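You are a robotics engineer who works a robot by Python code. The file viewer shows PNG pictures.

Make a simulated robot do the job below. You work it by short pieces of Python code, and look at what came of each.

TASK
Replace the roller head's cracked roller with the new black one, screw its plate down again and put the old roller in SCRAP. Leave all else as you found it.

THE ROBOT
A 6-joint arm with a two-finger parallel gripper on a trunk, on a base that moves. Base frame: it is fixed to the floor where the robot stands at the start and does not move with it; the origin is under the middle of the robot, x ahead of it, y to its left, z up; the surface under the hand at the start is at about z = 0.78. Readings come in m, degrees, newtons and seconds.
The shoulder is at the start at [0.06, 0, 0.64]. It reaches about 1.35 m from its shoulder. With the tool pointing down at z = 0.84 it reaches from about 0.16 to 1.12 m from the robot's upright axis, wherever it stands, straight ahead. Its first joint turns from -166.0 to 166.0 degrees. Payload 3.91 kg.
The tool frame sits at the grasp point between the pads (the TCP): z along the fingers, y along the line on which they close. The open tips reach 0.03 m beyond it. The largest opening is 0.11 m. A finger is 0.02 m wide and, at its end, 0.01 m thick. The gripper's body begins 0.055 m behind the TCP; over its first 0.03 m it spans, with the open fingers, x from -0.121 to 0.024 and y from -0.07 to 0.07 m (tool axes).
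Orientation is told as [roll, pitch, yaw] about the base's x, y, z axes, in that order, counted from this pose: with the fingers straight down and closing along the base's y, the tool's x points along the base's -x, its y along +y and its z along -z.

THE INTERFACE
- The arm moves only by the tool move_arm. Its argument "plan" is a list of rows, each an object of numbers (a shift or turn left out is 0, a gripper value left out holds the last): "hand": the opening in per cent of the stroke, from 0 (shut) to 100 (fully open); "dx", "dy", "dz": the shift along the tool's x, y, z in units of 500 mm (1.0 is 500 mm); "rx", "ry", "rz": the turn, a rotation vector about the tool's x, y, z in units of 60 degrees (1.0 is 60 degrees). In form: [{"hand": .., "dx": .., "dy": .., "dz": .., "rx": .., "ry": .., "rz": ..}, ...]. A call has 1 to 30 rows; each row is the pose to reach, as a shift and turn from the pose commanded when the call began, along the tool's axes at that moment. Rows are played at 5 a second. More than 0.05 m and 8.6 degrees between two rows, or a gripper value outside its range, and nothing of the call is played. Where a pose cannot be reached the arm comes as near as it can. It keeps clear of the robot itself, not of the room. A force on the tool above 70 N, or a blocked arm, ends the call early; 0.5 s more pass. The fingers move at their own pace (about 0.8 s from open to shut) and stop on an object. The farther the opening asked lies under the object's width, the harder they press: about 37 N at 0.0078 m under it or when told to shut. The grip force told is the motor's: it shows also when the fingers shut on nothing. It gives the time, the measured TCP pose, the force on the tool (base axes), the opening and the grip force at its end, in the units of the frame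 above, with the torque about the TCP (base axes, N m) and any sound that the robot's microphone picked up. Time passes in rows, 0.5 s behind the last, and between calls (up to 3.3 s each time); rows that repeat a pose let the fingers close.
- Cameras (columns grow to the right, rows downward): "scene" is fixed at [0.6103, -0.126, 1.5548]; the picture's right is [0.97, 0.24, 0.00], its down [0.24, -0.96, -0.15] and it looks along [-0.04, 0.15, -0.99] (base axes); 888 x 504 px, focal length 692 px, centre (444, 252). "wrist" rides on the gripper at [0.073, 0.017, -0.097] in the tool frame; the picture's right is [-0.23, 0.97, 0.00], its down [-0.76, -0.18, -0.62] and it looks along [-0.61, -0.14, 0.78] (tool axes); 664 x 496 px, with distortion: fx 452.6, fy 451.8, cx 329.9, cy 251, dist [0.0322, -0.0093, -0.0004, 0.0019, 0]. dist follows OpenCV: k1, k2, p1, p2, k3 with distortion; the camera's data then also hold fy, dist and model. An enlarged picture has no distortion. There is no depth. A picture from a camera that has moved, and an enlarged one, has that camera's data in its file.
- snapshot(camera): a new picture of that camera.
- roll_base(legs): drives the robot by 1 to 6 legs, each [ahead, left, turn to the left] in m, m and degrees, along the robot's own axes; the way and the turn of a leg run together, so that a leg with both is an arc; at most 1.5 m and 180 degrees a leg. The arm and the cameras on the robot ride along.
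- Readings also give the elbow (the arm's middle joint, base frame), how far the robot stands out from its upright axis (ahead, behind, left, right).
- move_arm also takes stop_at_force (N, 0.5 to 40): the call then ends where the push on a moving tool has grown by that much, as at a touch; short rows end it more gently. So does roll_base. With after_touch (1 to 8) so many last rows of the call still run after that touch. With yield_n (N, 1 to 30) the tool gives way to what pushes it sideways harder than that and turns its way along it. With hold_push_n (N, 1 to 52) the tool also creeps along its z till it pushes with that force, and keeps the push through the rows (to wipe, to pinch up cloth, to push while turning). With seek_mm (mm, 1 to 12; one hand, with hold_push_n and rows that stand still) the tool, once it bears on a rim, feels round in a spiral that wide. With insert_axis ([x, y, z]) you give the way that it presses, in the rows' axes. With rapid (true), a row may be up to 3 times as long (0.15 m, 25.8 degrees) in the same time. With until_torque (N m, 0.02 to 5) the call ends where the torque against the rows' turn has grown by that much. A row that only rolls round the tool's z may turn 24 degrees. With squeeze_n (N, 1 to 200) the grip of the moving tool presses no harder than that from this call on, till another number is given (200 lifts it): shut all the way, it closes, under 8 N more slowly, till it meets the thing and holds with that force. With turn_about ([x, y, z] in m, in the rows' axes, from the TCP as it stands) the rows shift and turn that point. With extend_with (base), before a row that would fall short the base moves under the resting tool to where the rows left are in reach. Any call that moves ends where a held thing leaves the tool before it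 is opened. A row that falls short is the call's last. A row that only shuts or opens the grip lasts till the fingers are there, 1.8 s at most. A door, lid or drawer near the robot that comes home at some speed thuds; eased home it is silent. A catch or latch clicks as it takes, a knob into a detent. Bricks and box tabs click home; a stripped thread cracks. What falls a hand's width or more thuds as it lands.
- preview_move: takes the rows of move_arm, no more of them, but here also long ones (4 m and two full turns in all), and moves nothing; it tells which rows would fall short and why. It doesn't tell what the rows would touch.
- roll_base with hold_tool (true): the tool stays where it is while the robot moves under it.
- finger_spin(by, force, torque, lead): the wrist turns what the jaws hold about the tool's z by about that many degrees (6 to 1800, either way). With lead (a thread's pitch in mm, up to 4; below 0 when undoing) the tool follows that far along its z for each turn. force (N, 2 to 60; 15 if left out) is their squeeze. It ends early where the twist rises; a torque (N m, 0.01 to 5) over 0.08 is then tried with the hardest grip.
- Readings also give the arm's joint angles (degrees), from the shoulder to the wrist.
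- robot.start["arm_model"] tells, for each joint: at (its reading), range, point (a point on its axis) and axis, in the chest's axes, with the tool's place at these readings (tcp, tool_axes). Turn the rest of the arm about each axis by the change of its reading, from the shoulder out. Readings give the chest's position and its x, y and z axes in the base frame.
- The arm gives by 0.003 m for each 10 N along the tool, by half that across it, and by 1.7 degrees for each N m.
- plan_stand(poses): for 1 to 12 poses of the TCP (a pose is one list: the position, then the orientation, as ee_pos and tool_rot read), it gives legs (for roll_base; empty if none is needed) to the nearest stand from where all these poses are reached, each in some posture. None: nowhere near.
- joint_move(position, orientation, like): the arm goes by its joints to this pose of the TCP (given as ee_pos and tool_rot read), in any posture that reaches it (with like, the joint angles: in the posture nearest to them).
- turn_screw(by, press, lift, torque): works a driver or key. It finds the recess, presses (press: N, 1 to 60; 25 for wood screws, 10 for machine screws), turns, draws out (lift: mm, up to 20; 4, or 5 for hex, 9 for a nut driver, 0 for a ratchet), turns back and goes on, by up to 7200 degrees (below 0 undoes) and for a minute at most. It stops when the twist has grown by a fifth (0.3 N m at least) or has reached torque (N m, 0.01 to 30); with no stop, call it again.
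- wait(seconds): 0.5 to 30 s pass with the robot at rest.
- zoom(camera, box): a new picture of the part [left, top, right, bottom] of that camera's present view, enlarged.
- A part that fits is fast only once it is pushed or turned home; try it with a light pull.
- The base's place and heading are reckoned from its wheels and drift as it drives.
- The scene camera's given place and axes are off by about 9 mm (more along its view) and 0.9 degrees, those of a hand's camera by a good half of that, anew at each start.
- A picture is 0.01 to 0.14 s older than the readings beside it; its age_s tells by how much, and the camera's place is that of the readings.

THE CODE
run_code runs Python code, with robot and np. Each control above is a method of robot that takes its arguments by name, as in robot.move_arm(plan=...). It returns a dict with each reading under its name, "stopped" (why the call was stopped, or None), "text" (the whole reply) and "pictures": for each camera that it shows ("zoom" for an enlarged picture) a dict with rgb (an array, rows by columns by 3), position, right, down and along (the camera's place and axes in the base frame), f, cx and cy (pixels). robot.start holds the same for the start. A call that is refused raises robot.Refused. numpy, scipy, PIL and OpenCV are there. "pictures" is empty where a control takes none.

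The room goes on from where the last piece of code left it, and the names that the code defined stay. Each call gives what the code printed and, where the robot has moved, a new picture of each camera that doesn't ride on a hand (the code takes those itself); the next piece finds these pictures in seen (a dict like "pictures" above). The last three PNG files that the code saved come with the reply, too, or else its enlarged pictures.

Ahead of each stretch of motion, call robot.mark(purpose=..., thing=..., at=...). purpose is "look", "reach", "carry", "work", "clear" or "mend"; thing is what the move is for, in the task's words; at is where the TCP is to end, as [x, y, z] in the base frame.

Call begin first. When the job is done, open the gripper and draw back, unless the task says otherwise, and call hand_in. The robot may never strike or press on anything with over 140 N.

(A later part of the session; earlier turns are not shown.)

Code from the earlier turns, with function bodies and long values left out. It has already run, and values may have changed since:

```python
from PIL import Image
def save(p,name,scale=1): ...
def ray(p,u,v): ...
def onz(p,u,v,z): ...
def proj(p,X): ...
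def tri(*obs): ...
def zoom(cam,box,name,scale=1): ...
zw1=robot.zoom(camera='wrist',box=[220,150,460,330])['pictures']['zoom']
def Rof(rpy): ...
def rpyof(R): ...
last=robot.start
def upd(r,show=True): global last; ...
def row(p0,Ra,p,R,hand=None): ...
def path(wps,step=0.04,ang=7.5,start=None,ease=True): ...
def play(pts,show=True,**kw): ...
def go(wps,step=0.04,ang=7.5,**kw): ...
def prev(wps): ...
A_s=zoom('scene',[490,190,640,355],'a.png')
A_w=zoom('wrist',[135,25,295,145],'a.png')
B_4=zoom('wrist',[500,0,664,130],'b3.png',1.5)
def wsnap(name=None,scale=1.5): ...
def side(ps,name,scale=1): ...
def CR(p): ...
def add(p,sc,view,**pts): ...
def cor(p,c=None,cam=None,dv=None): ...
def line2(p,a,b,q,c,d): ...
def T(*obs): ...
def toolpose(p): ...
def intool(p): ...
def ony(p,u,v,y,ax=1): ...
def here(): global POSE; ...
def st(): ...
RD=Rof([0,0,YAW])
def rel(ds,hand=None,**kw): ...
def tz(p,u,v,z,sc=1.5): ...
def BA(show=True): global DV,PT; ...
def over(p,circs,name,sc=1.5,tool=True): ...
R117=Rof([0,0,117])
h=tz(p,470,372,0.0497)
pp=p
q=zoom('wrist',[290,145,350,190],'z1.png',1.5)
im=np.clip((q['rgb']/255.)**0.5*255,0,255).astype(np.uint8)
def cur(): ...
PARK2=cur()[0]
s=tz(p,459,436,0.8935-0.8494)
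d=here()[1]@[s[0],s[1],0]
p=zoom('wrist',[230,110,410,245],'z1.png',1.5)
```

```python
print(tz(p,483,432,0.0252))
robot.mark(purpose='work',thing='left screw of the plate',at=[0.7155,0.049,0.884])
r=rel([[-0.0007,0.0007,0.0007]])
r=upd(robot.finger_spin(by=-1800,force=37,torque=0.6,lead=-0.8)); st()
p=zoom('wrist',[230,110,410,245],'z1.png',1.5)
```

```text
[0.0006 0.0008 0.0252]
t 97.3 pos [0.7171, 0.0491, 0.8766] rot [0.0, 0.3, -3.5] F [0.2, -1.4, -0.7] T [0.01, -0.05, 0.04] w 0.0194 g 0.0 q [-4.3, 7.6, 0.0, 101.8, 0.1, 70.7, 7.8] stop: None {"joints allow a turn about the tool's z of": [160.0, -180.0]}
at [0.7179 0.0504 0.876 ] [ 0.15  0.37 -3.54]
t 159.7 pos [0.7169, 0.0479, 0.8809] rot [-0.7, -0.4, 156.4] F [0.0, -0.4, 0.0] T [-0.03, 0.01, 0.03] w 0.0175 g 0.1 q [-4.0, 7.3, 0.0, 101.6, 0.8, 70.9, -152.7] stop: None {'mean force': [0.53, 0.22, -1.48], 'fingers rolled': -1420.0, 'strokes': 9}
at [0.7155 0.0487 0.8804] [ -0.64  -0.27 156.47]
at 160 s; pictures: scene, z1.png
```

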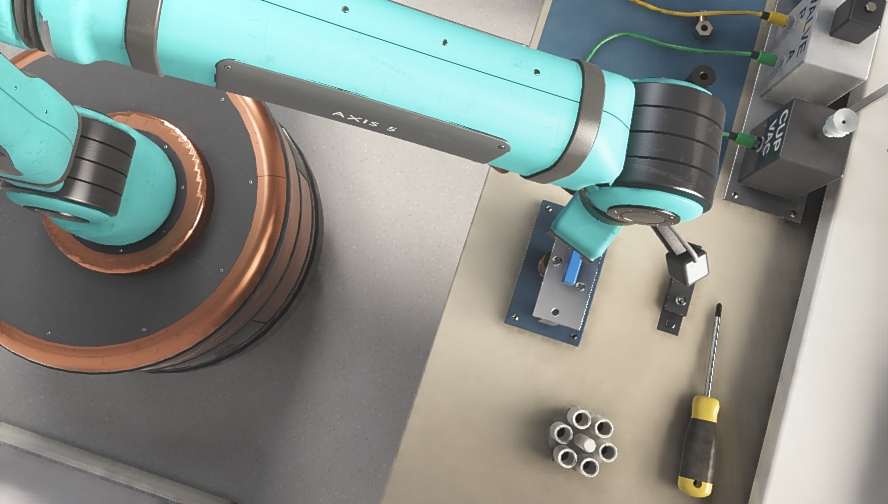

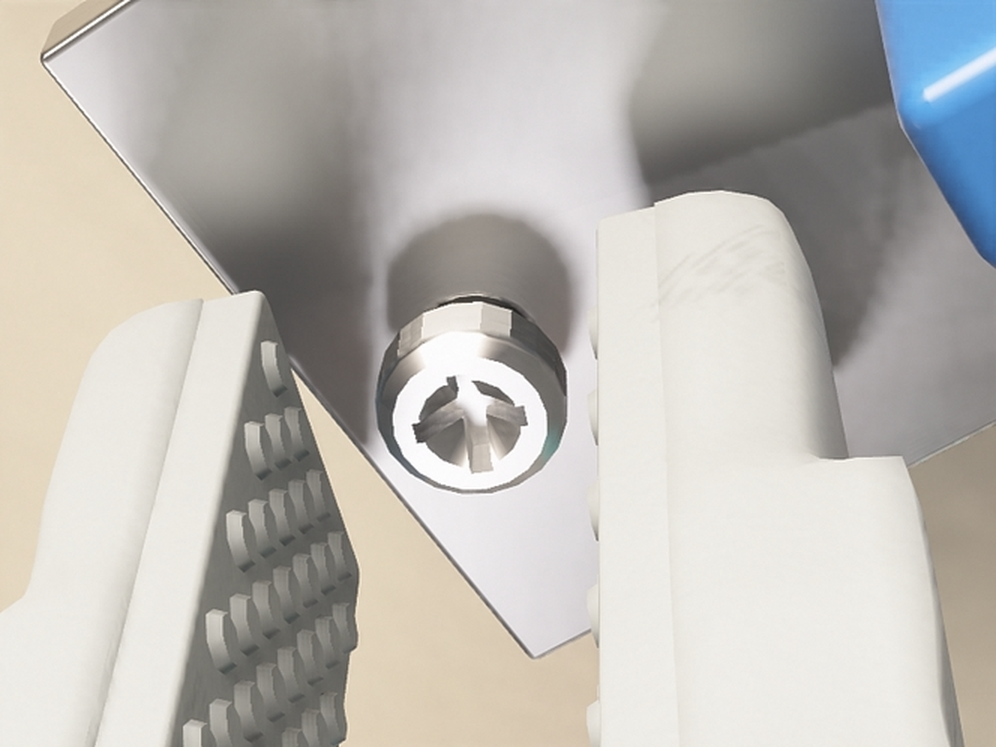

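```python
r=upd(robot.finger_spin(by=-500,force=25,lead=-0.8)); st()
p=zoom('wrist',[230,110,410,245],'z1.png',1.5)
```

```text
t 170.7 pos [0.716, 0.0483, 0.8852] rot [-0.9, 0.0, 156.2] F [1.1, -0.1, -0.3] T [0.02, 0.0, 0.02] w 0.0097 g 23.4 q [-4.0, 7.1, 0.0, 101.3, 0.8, 71.2, -152.6] stop: it has come off its thread and is still held {'fingers rolled': -180.0, 'strokes': 2}
at [0.7164 0.0474 0.8854] [ -0.77  -0.08 156.26]
at 171 s; pictures: scene, z1.png
```

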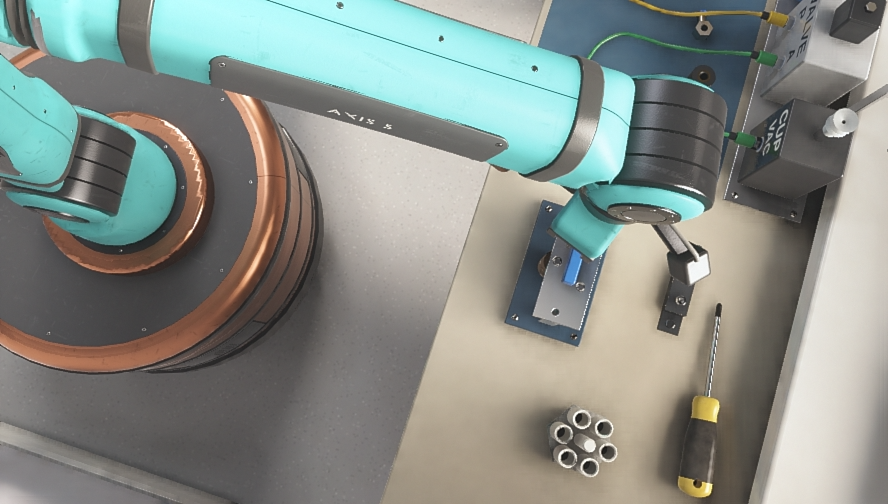

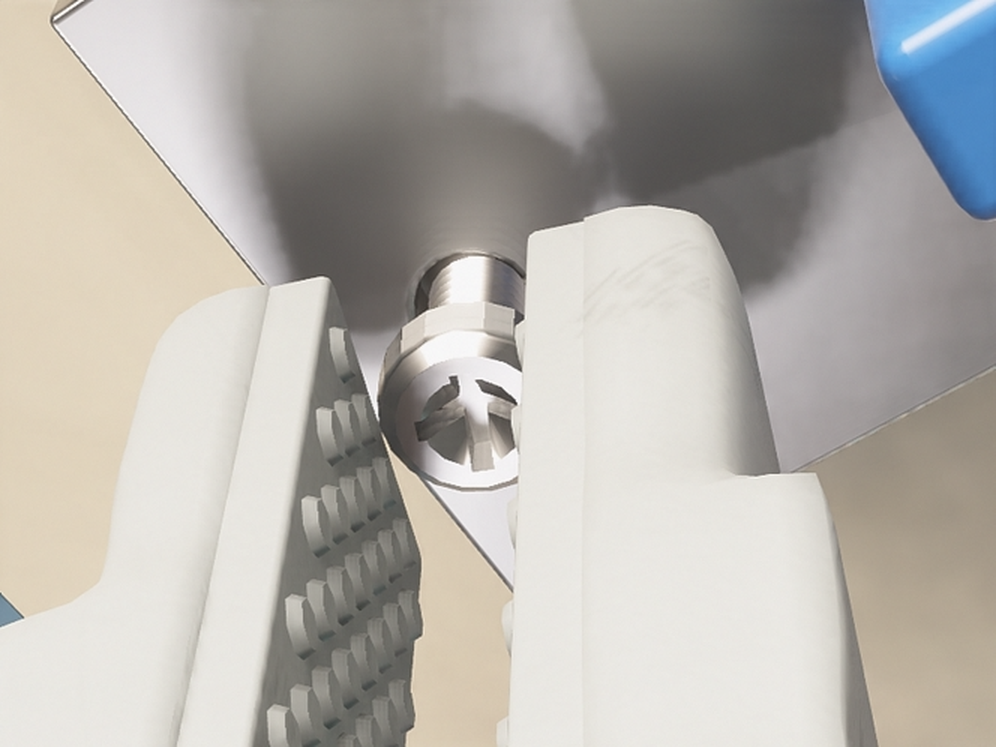

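```python
tgt=PARK2+(PT['h1']-PT['h2']); print(tgt)
robot.mark(purpose='carry',thing='left screw of the plate',at=list(tgt))
t,R=cur()
pts=[(t+[0,0,0.005],R,None),(t+[0,0,0.014],R,None)]
pts+=path([(t+[0.003,0,0.03],R),([0.81,0.036,0.905],Rof([0,0,125])),([tgt[0],tgt[1],0.862],R117),([tgt[0],tgt[1],0.841],R117)],start=pts[-1][:2])
play(pts); st()
p=zoom('wrist',[230,80,410,215],'z1.png',1.5)
```

```text
[0.8446 0.0321 0.8274]
t 173.2 pos [0.845, 0.0322, 0.8431] rot [-0.2, -0.2, 117.1] F [-0.6, 0.3, 0.8] T [-0.02, 0.0, -0.01] w 0.0095 g 36.9 q [-2.3, 20.0, 0.0, 88.3, 0.3, 71.2, -114.8] stop: None {"joints allow a turn about the tool's z of": [280.0, -50.0]}
at [0.8448 0.0323 0.8421] [ -0.28  -0.11 117.12]
at 173 s; pictures: scene, z1.png
```

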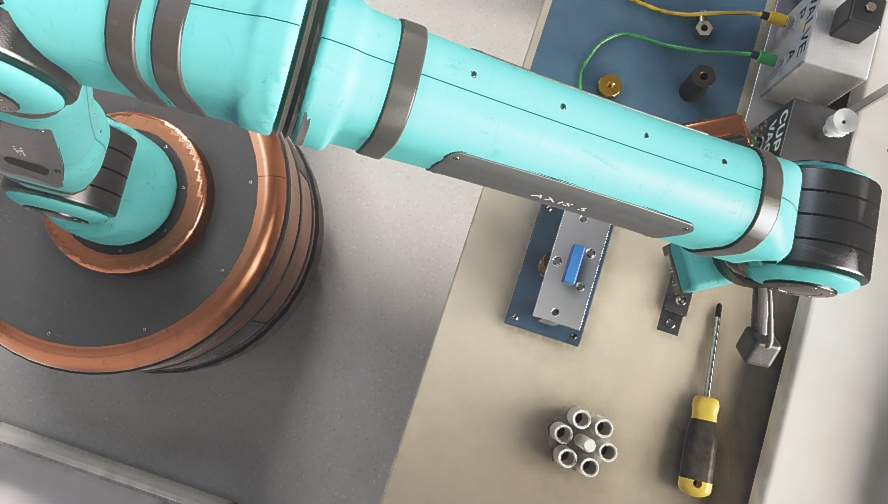

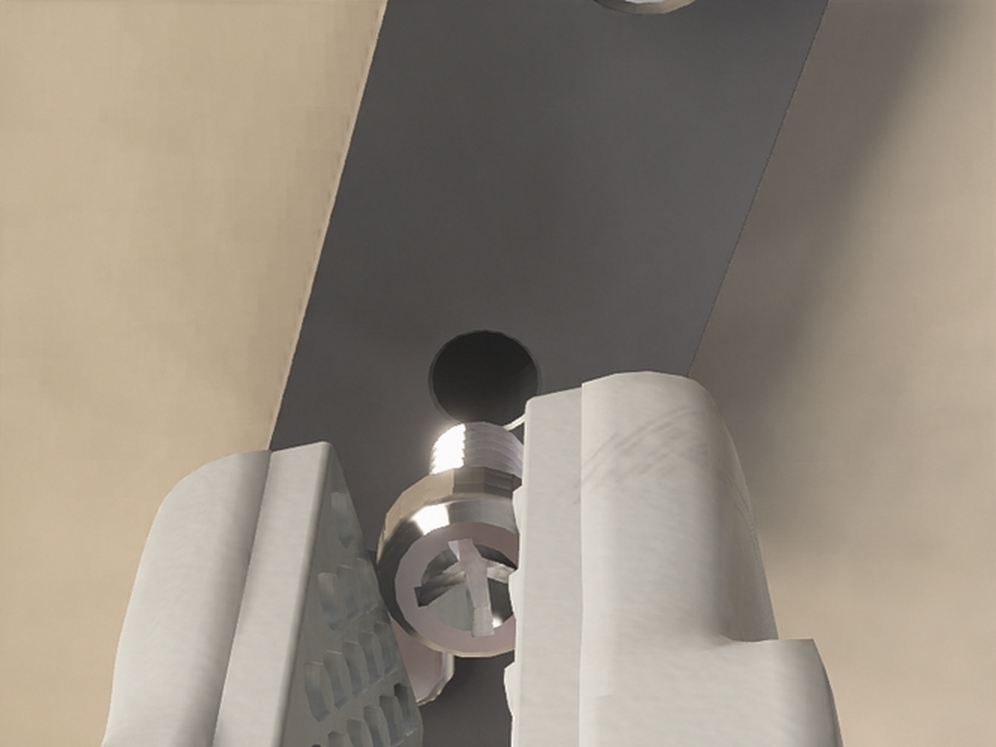

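```python
h=tz(p,485,382,0.0500); d=here()[1]@(h-[0.0014,0.0004,0.05]); print(h,d)
r=rel([[d[0],d[1],-0.004],[d[0],d[1],-0.008]]+[[d[0],d[1],-0.008-0.001*i] for i in range(1,15)],stop_at_force=2.5)
p=zoom('wrist',[230,80,410,215],'z1.png',1.5); PARK1=cur()[0]
```

```text
[0.0013 0.0004 0.05  ] [-0.      0.0001  0.    ]
t 175.8 pos [0.8437, 0.0331, 0.8271] rot [-0.2, -0.2, 117.2] F [1.6, 0.7, 0.0] T [0.0, -0.03, 0.01] w 0.0095 g 36.8 q [-2.3, 20.3, 0.0, 89.5, 0.3, 69.7, -114.9] stop: stopped in row 10: the force on the tool changed by as much as was asked; the commanded pose now lies on the row's line, as far along as the tool got {"joints allow a turn about the tool's z of": [280.0, -50.0], 'stopped in row 10': "the force on the tool changed by as much as was asked; the commanded pose now lies on the row's line, as far along as the tool got"}
at [0.8445 0.032  0.8277] [ -0.31  -0.15 117.14]
at 176 s; pictures: scene, z1.png
```

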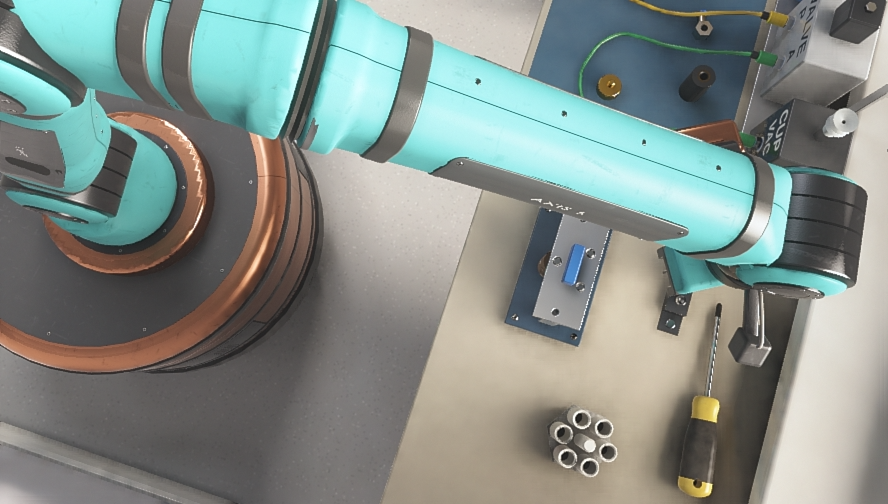

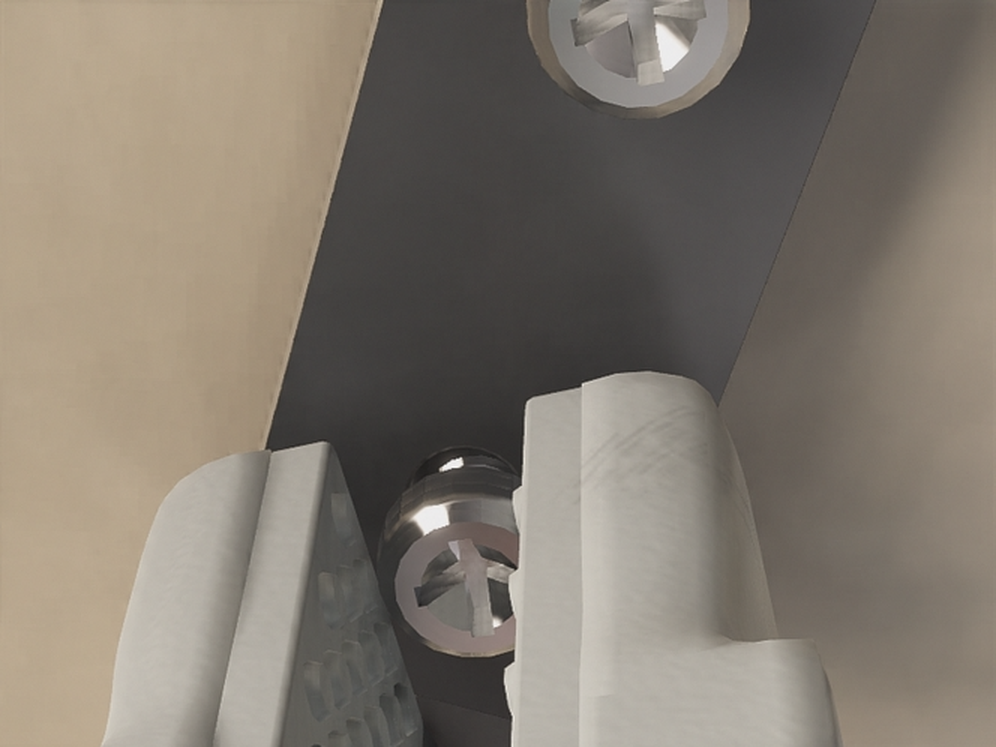

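```python
r=rel([[0.0004,0.0002,-0.001],[0.0004,0.0002,-0.002],[0.0004,0.0002,-0.003],[0.0004,0.0002,-0.004]],stop_at_force=4)
p=zoom('wrist',[230,80,410,215],'z1.png',1.5); PARK1=cur()[0]
```

```text
t 177.1 pos [0.8441, 0.0331, 0.827] rot [-0.2, -0.2, 117.2] F [-0.4, -0.4, 1.6] T [-0.01, -0.02, -0.02] w 0.0095 g 37.7 q [-2.3, 20.4, 0.0, 89.5, 0.3, 69.8, -114.9] stop: stopped in row 4: the force on the tool changed by as much as was asked; the commanded pose now lies on the row's line, as far along as the tool got {"joints allow a turn about the tool's z of": [280.0, -50.0], 'stopped in row 4': "the force on the tool changed by as much as was asked; the commanded pose now lies on the row's line, as far along as the tool got"}
at [0.8448 0.032  0.8276] [ -0.28  -0.15 117.15]
at 177 s; pictures: scene, z1.png
```

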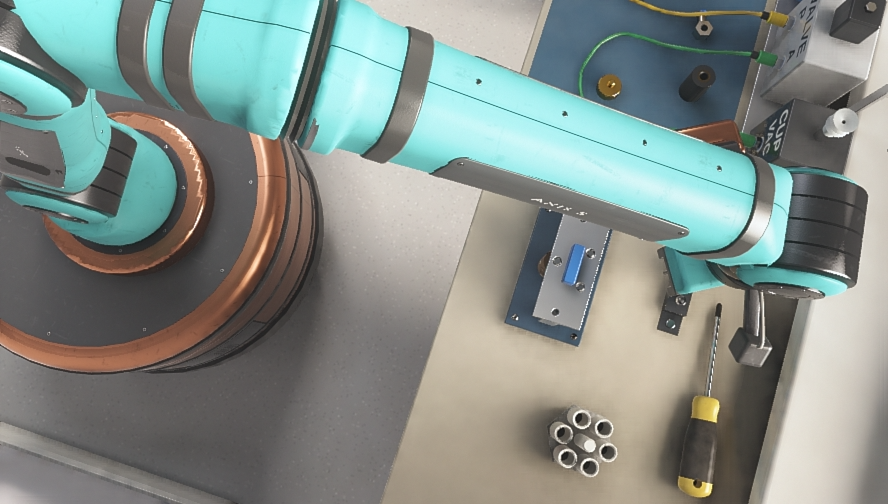

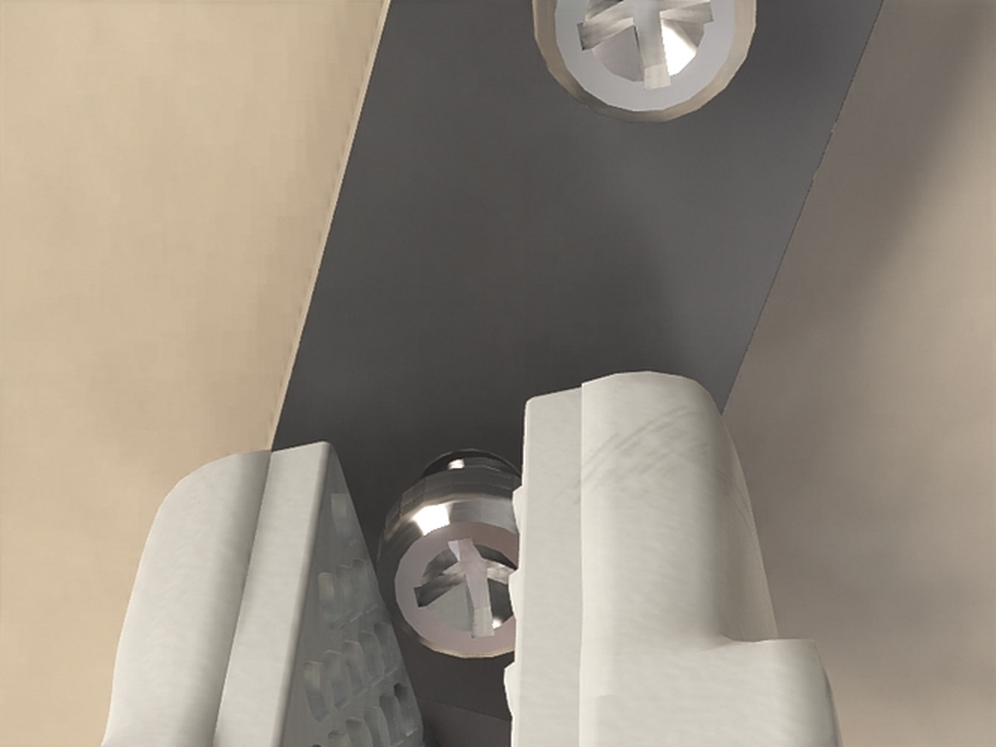

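```python
def wid(p,l1,l2,r1,z):
    a,b,c=tz(p,*l1,z),tz(p,*l2,z),tz(p,*r1,z); u=(b-a)/np.linalg.norm(b-a); return np.linalg.norm(np.cross(c-a,u))
for z in (0.033,0.035,0.037,0.039): print(z,wid(p,(390,0),(271,450),(884,0),z),wid(p,(390,0),(271,450),(722,412),z),tz(p,473,449,z), 'prev',wid(pp,(342,241),(286,448),(757,367),z))
q=zoom('wrist',[240,45,430,210],'z1.png',2)
q2=zoom('scene',[655,280,705,320],'z2.png',1)
```

```text
0.033 0.023632117423823044 0.023517907804541868 [0.0056 0.0013 0.033 ] prev 0.023639482020396944
0.035 0.024003065984277604 0.023887063639736035 [0.0045 0.001  0.035 ] prev 0.024010546181432234
0.037 0.02437401454473218 0.024256219474930212 [0.0035 0.0006 0.037 ] prev 0.024381610342467497
0.039 0.02474496310518675 0.024625375310124393 [0.0025 0.0003 0.039 ] prev 0.02475267450350277
at 177 s; pictures: z1.png, z2.png
```

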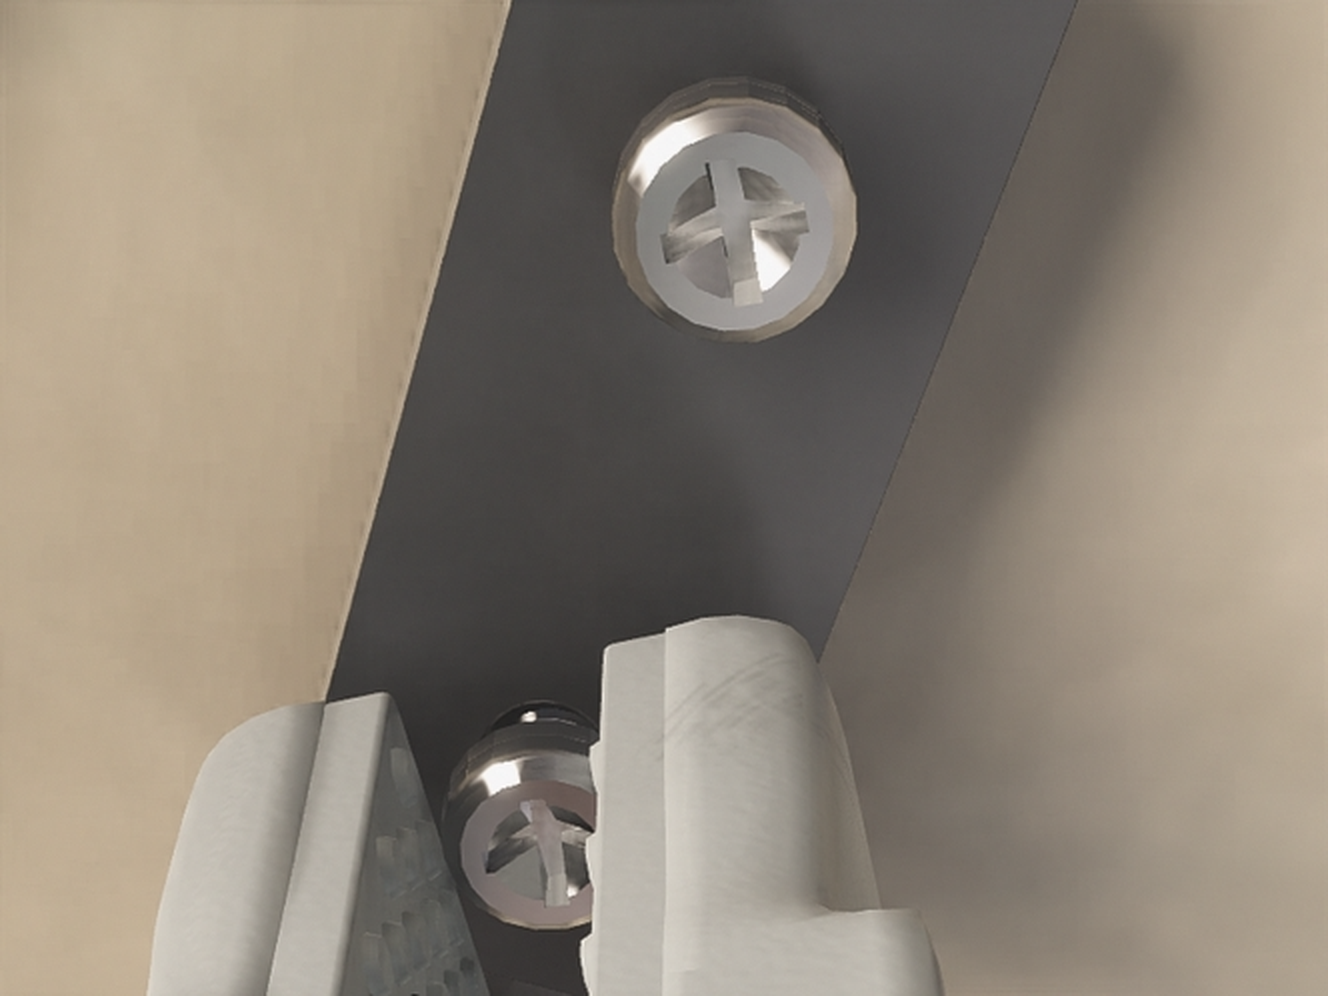

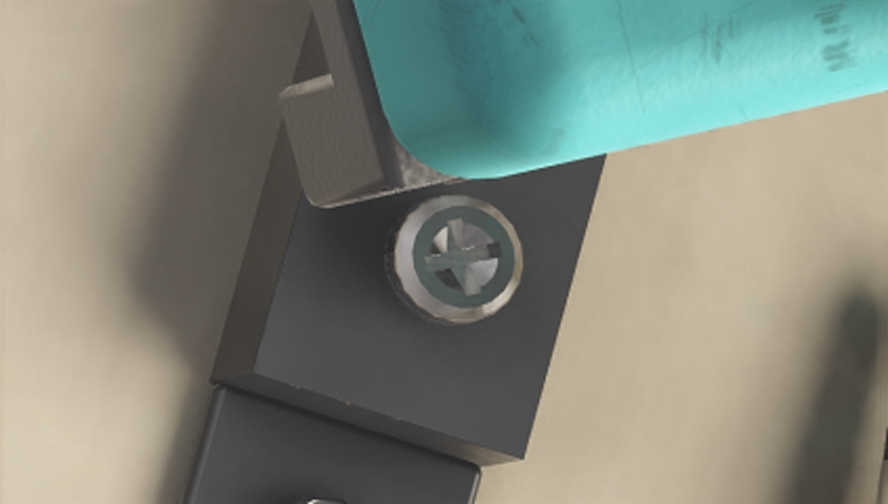

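```python
print('parked head',T((q,735/2,230/2),(q2,463,257)), [np.linalg.norm(tz(q,612,215,z,2)-tz(q,858,215,z,2)) for z in (0.024,0.027,0.031)])
TAB=T((A_s,948/2,450/2),(A_w,579/2,733/2),(zw1,695/2,826/2),(B_4,790/1.5,470/1.5))[0]; print(TAB)
v=(PT['pNL']+PT['pFL']-PT['pNR']-PT['pFR'])/2; PY=np.degrees(np.arctan2(v[1],v[0])); print(PY); RP=Rof([0,0,PY])
robot.mark(purpose='clear',thing='left screw of the plate',at=list(PARK1+[0,0,0.025]))
r=rel([[0,0,0],[0,0,0],[0,0,0],[0,0,0.006],[0,0,0.025]],hand=0.026)
pk=zoom('wrist',[240,10,430,175],'z1.png',1.5)
robot.mark(purpose='reach',thing="roller head's plate",at=[TAB[0],TAB[1],0.877])
go([([0.83,0.03,0.90],Rof([0,0,110])),([0.76,0.01,0.92],Rof([0,0,93])),([TAB[0],TAB[1],0.912],RP),([TAB[0],TAB[1],0.90],RP)]); st()
w5=wsnap('w.png',2)
```

```text
parked head (array([0.8435, 0.0009, 0.7961]), [0.0004, 0.0004]) [np.float64(0.01047459605945621), np.float64(0.010739967119488675), np.float64(0.011093795199531967)]
[ 0.7145 -0.      0.8614]
86.56620236560113
t 178.9 pos [0.8433, 0.0352, 0.8516] rot [-0.2, -0.2, 117.2] F [0.8, 0.5, -0.8] T [0.02, 0.0, 0.01] w 0.0262 g 0.0 q [-2.4, 19.8, 0.0, 87.8, 0.3, 72.1, -114.7] stop: None {"joints allow a turn about the tool's z of": [280.0, -50.0]}
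at [0.8436 0.0351 0.8519] [ -0.15  -0.2  116.98]
t 180.8 pos [0.7149, -0.0025, 0.9009] rot [0.1, 0.3, 86.7] F [0.0, -0.4, 0.5] T [-0.01, 0.02, -0.02] w 0.0262 g 0.1 q [0.1, 6.6, 0.0, 100.2, -0.3, 73.2, -86.7] stop: None {"joints allow a turn about the tool's z of": [260.0, -80.0]}
at [ 0.7144 -0.0028  0.9015] [ 0.11  0.36 86.75]
at 181 s; pictures: scene, z1.png, w.png
```

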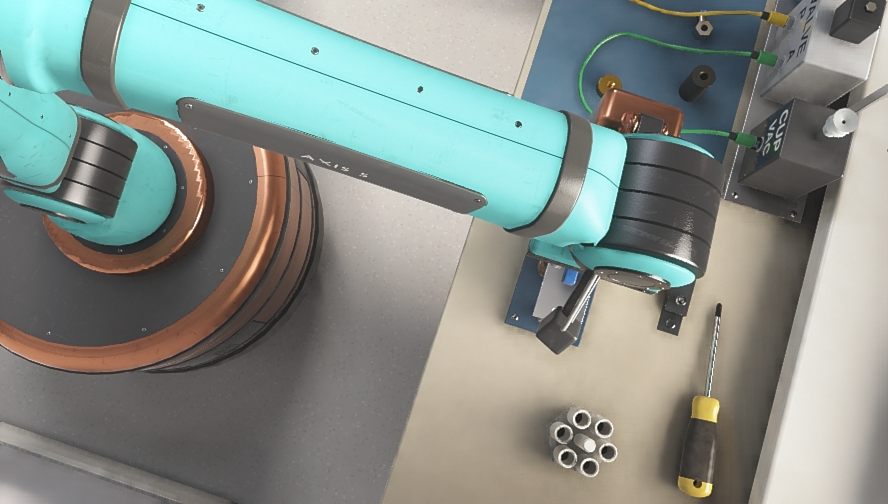

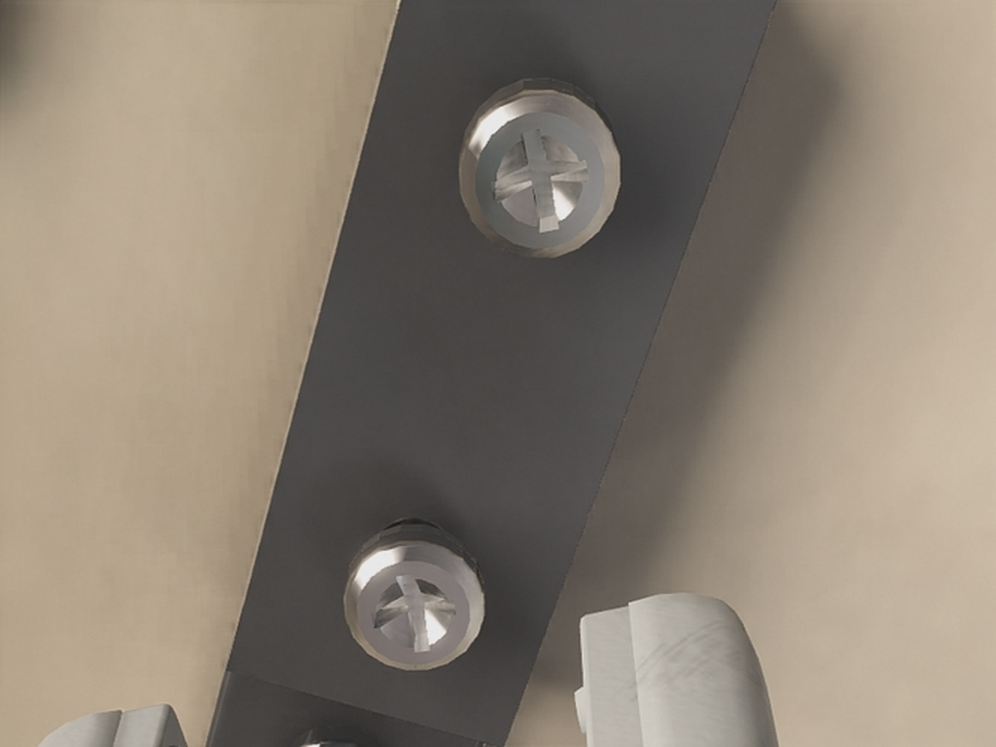

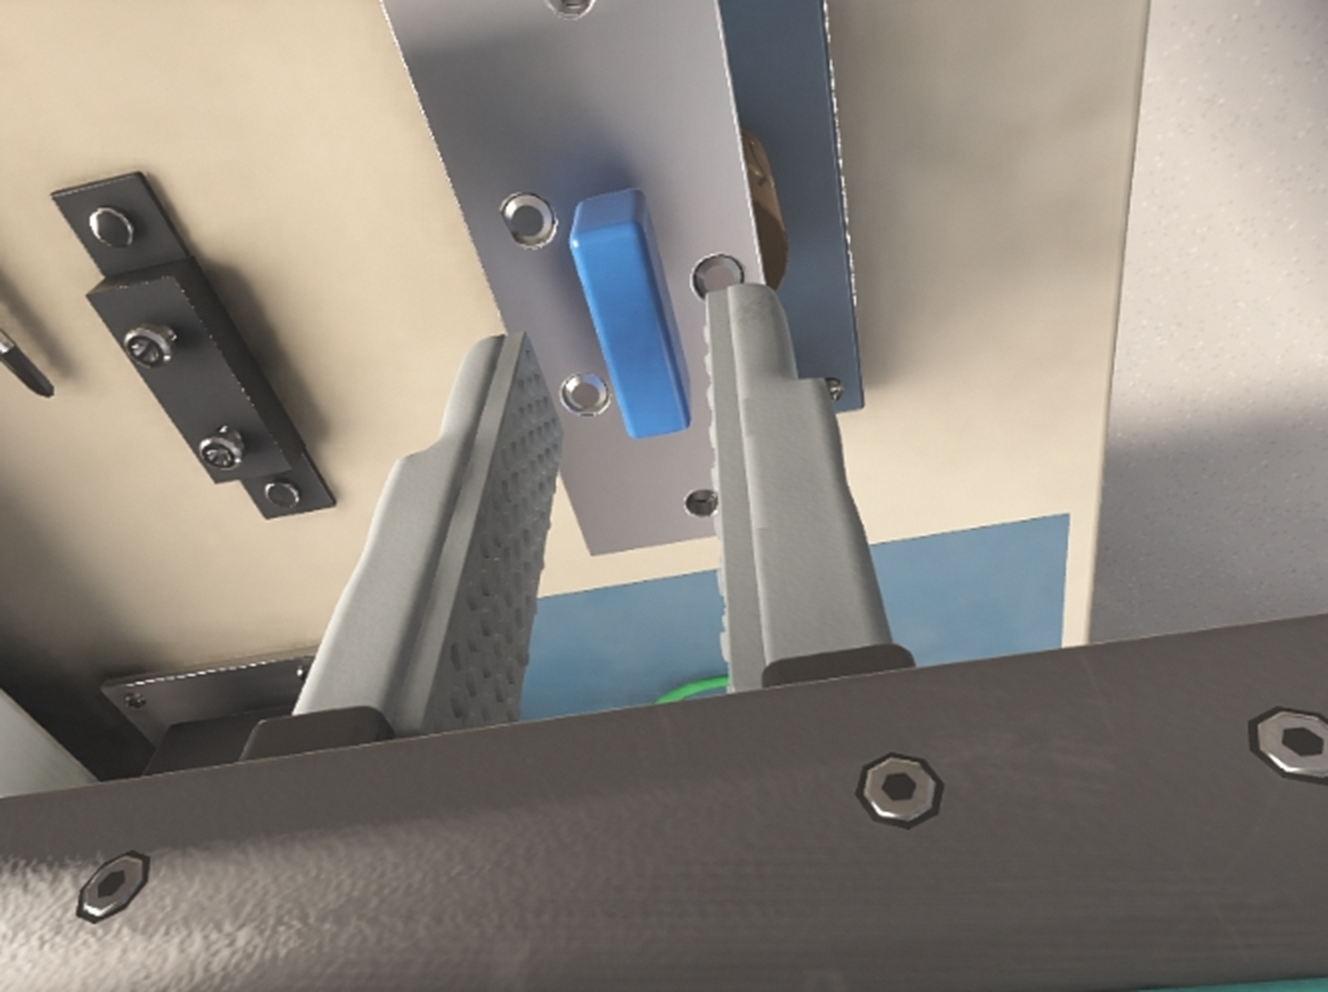

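```python
c=np.array([tz(w5,u,v,0.0402,2) for u,v in [(570,240),(643,226),(690,429),(631,439)]]); print(c,c.mean(0))
print([tz(w5,u,v,0.056,2) for u,v in [(528,220),(585,394),(717,277),(701,502)]])
m=c.mean(0); d=here()[1]@[m[0],m[1],0]; print(d)
r=rel([[d[0],d[1],-0.012],[d[0],d[1],-0.0235],[d[0],d[1],-0.0235],[d[0],d[1],-0.0235,0.0],[d[0],d[1],-0.0235,0.0]],squeeze_n=30)
PG,PGR=cur(); g0=wsnap('w.png',2)
```

```text
[[ 0.0179 -0.0056  0.0402]
 [ 0.0175  0.0059  0.0402]
 [-0.0209  0.0052  0.0402]
 [-0.0207 -0.0058  0.0402]] [-0.0016 -0.0001  0.0402]
[array([ 0.0168, -0.0149,  0.056 ]), array([-0.019 , -0.0152,  0.056 ]), array([-0.0007,  0.0146,  0.056 ]), array([-0.0507,  0.0015,  0.056 ])]
[ 0.0002  0.0015 -0.    ]
t 182.8 pos [0.716, -0.0003, 0.8771] rot [0.0, 0.3, 86.7] F [-0.1, 0.1, -0.4] T [-0.02, -0.01, -0.03] w 0.0113 g 28.8 q [-0.1, 7.2, 0.0, 102.1, -0.3, 70.6, -86.6] stop: None {'mean force': [-0.63, -0.4, -0.28], "joints allow a turn about the tool's z of": [260.0, -80.0]}
at [ 0.7155 -0.0004  0.8776] [-0.11  0.27 86.64]
at 183 s; pictures: scene, w.png
```

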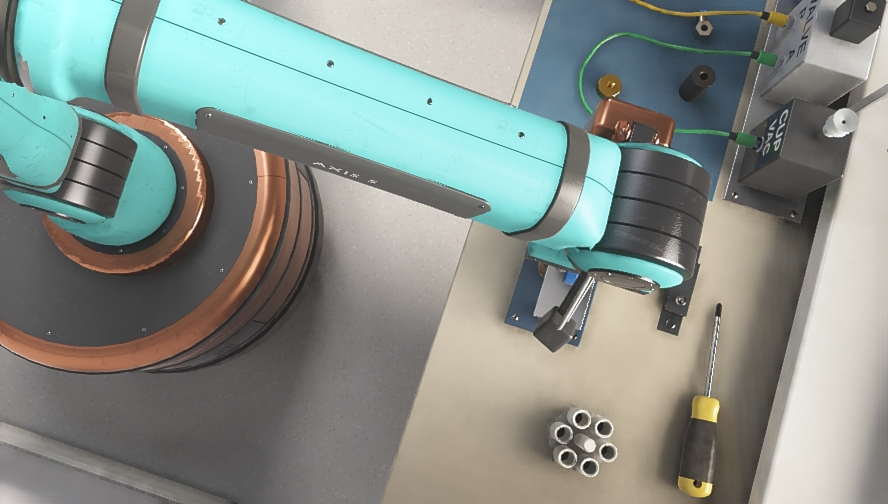

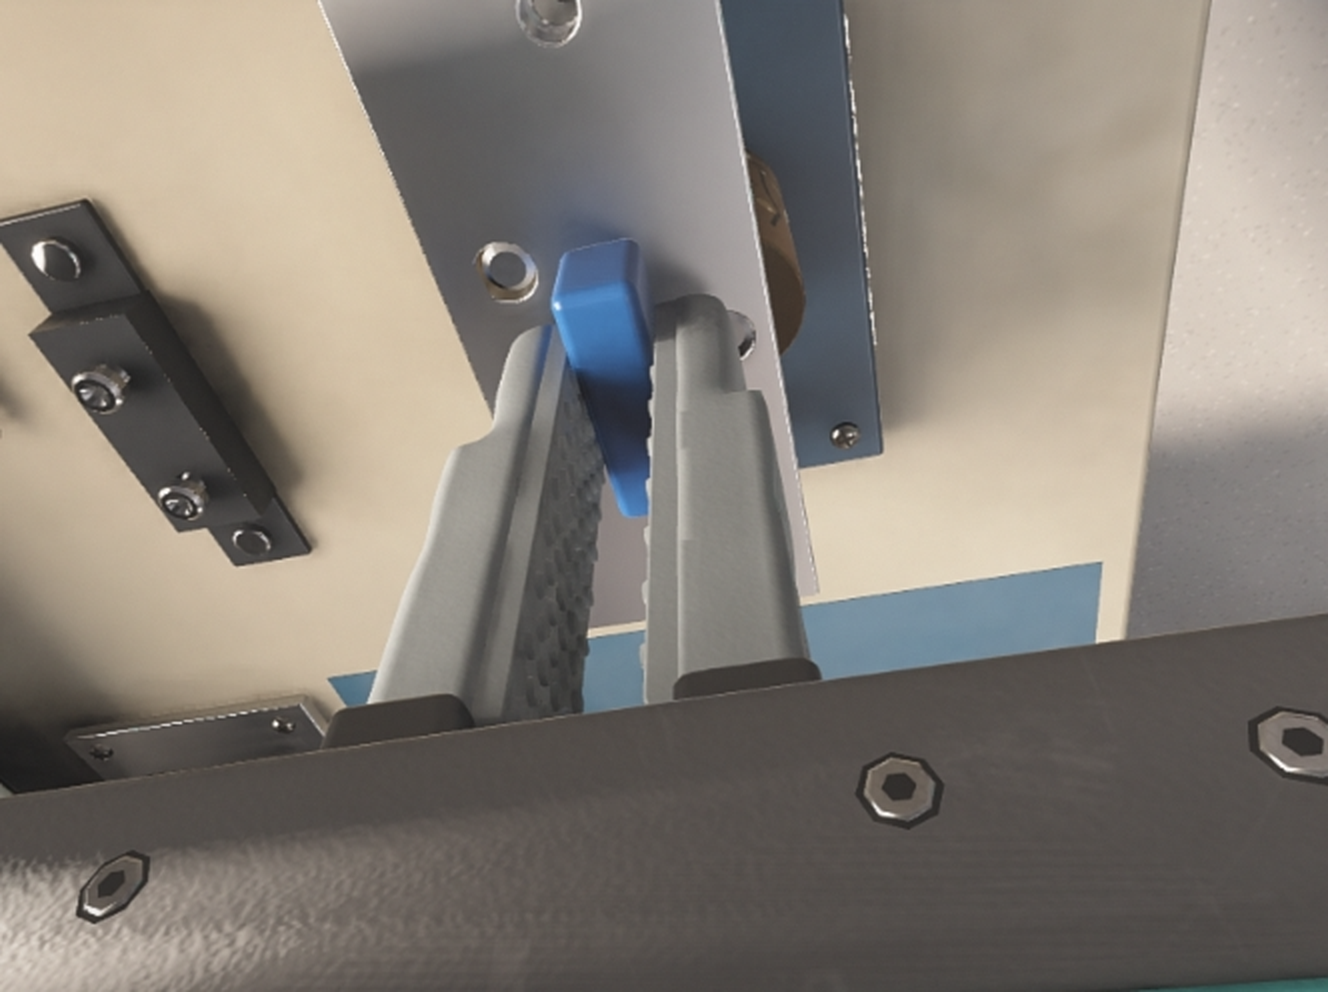

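```python
G0=zoom('wrist',[180,0,400,165],'z0.png',1.5)
robot.mark(purpose='carry',thing="roller head's plate",at=[0.793,-0.005,0.816])
r=rel([[0,0,0.002],[0,0,0.005],[0,0,0.009],[0,0,0.014]],stop_at_force=12)
G1=zoom('wrist',[180,0,400,165],'z1.png',1.5); g1=wsnap('w.png',2)
```

```text
t 184.0 pos [0.7172, -0.0005, 0.8923] rot [0.0, 0.2, 86.8] F [-0.5, 0.2, -0.2] T [0.04, 0.0, 0.03] w 0.0113 g 28.6 q [0.0, 6.9, 0.0, 100.9, -0.2, 72.0, -86.7] stop: None {"joints allow a turn about the tool's z of": [260.0, -80.0]}
at [ 0.7164 -0.0009  0.8923] [ 0.04  0.31 86.83]
at 184 s; pictures: scene, z0.png, z1.png, w.png
```

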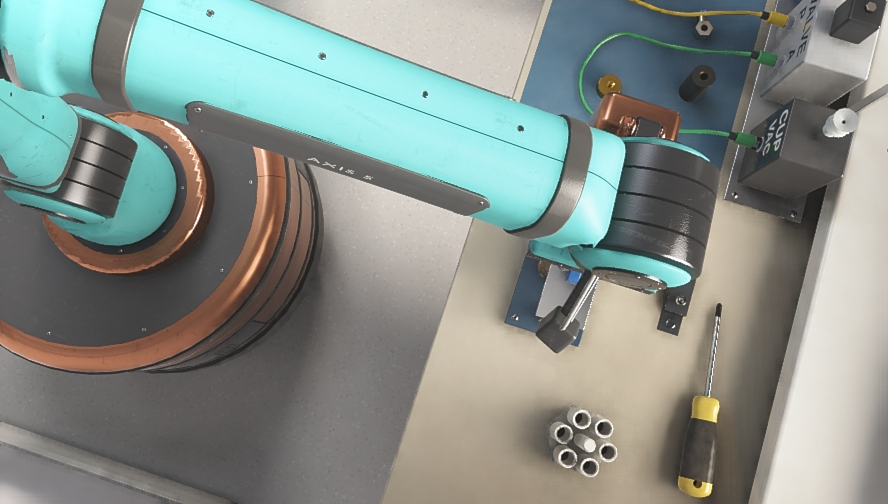

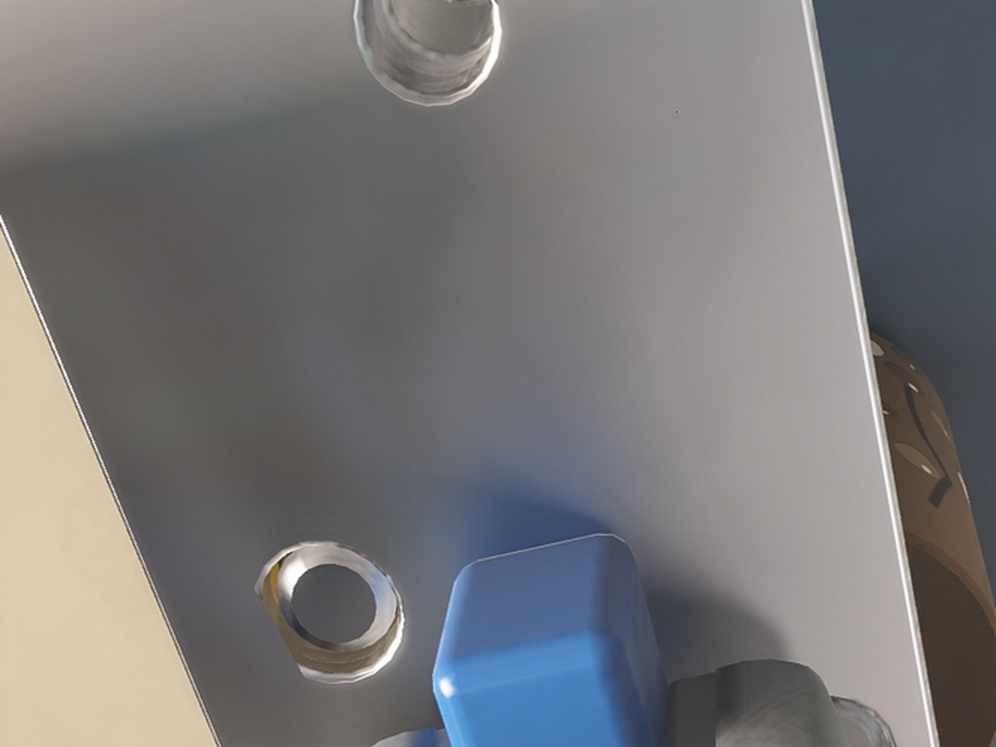

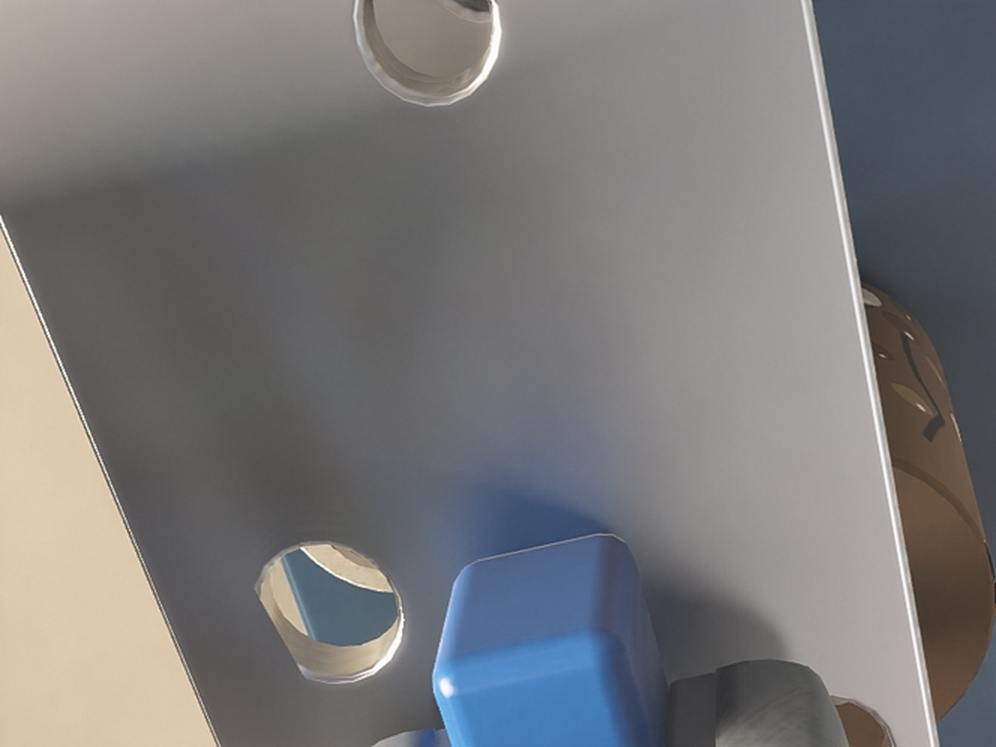

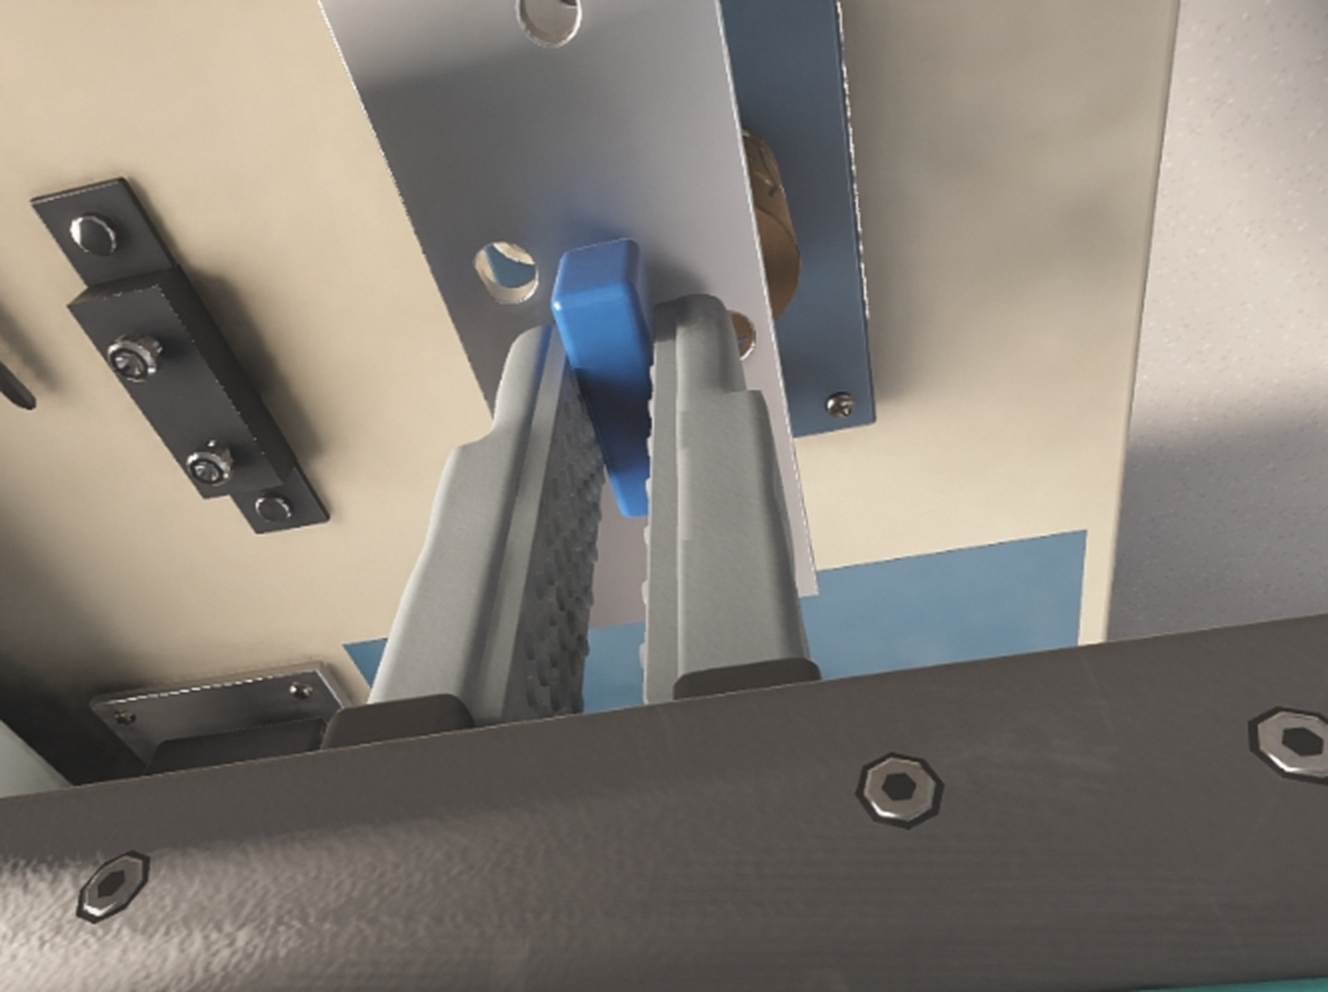

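```python
PH=cur()[0]
go([([0.73,-0.001,0.903],RP),([0.785,-0.005,0.903],RP),([0.7915,-0.005,0.885],RP),([0.7915,-0.005,0.826],RP)],step=0.03); st()
r=rel([[0,0,-0.004]]+[[0,0,-0.004-0.0015*i] for i in range(1,10)],stop_at_force=3)
PS=cur()[0]; g2=wsnap('w.png',2)
```

```text
t 185.9 pos [0.791, -0.006, 0.8259] rot [0.2, -0.2, 86.4] F [0.1, -0.3, -0.7] T [-0.01, -0.04, 0.03] w 0.0113 g 28.3 q [0.5, 15.5, 0.0, 96.7, 0.3, 67.8, -86.8] stop: None {"joints allow a turn about the tool's z of": [260.0, -80.0]}
at [ 0.7903 -0.0049  0.8258] [ 0.24 -0.32 86.26]
t 187.8 pos [0.7901, -0.006, 0.8175] rot [0.0, 0.1, 86.3] F [0.0, -0.5, 1.0] T [-0.09, -0.06, 0.05] w 0.0113 g 29.2 q [0.4, 15.7, 0.0, 97.3, -0.1, 66.8, -86.7] stop: stopped in row 7: the force on the tool changed by as much as was asked; the commanded pose now lies on the row's line, as far along as the tool got {"joints allow a turn about the tool's z of": [260.0, -80.0], 'stopped in row 7': "the force on the tool changed by as much as was asked; the commanded pose now lies on the row's line, as far along as the tool got"}
at [ 0.7897 -0.0051  0.8179] [ 0.15  0.19 86.31]
at 188 s; pictures: scene, w.png
```

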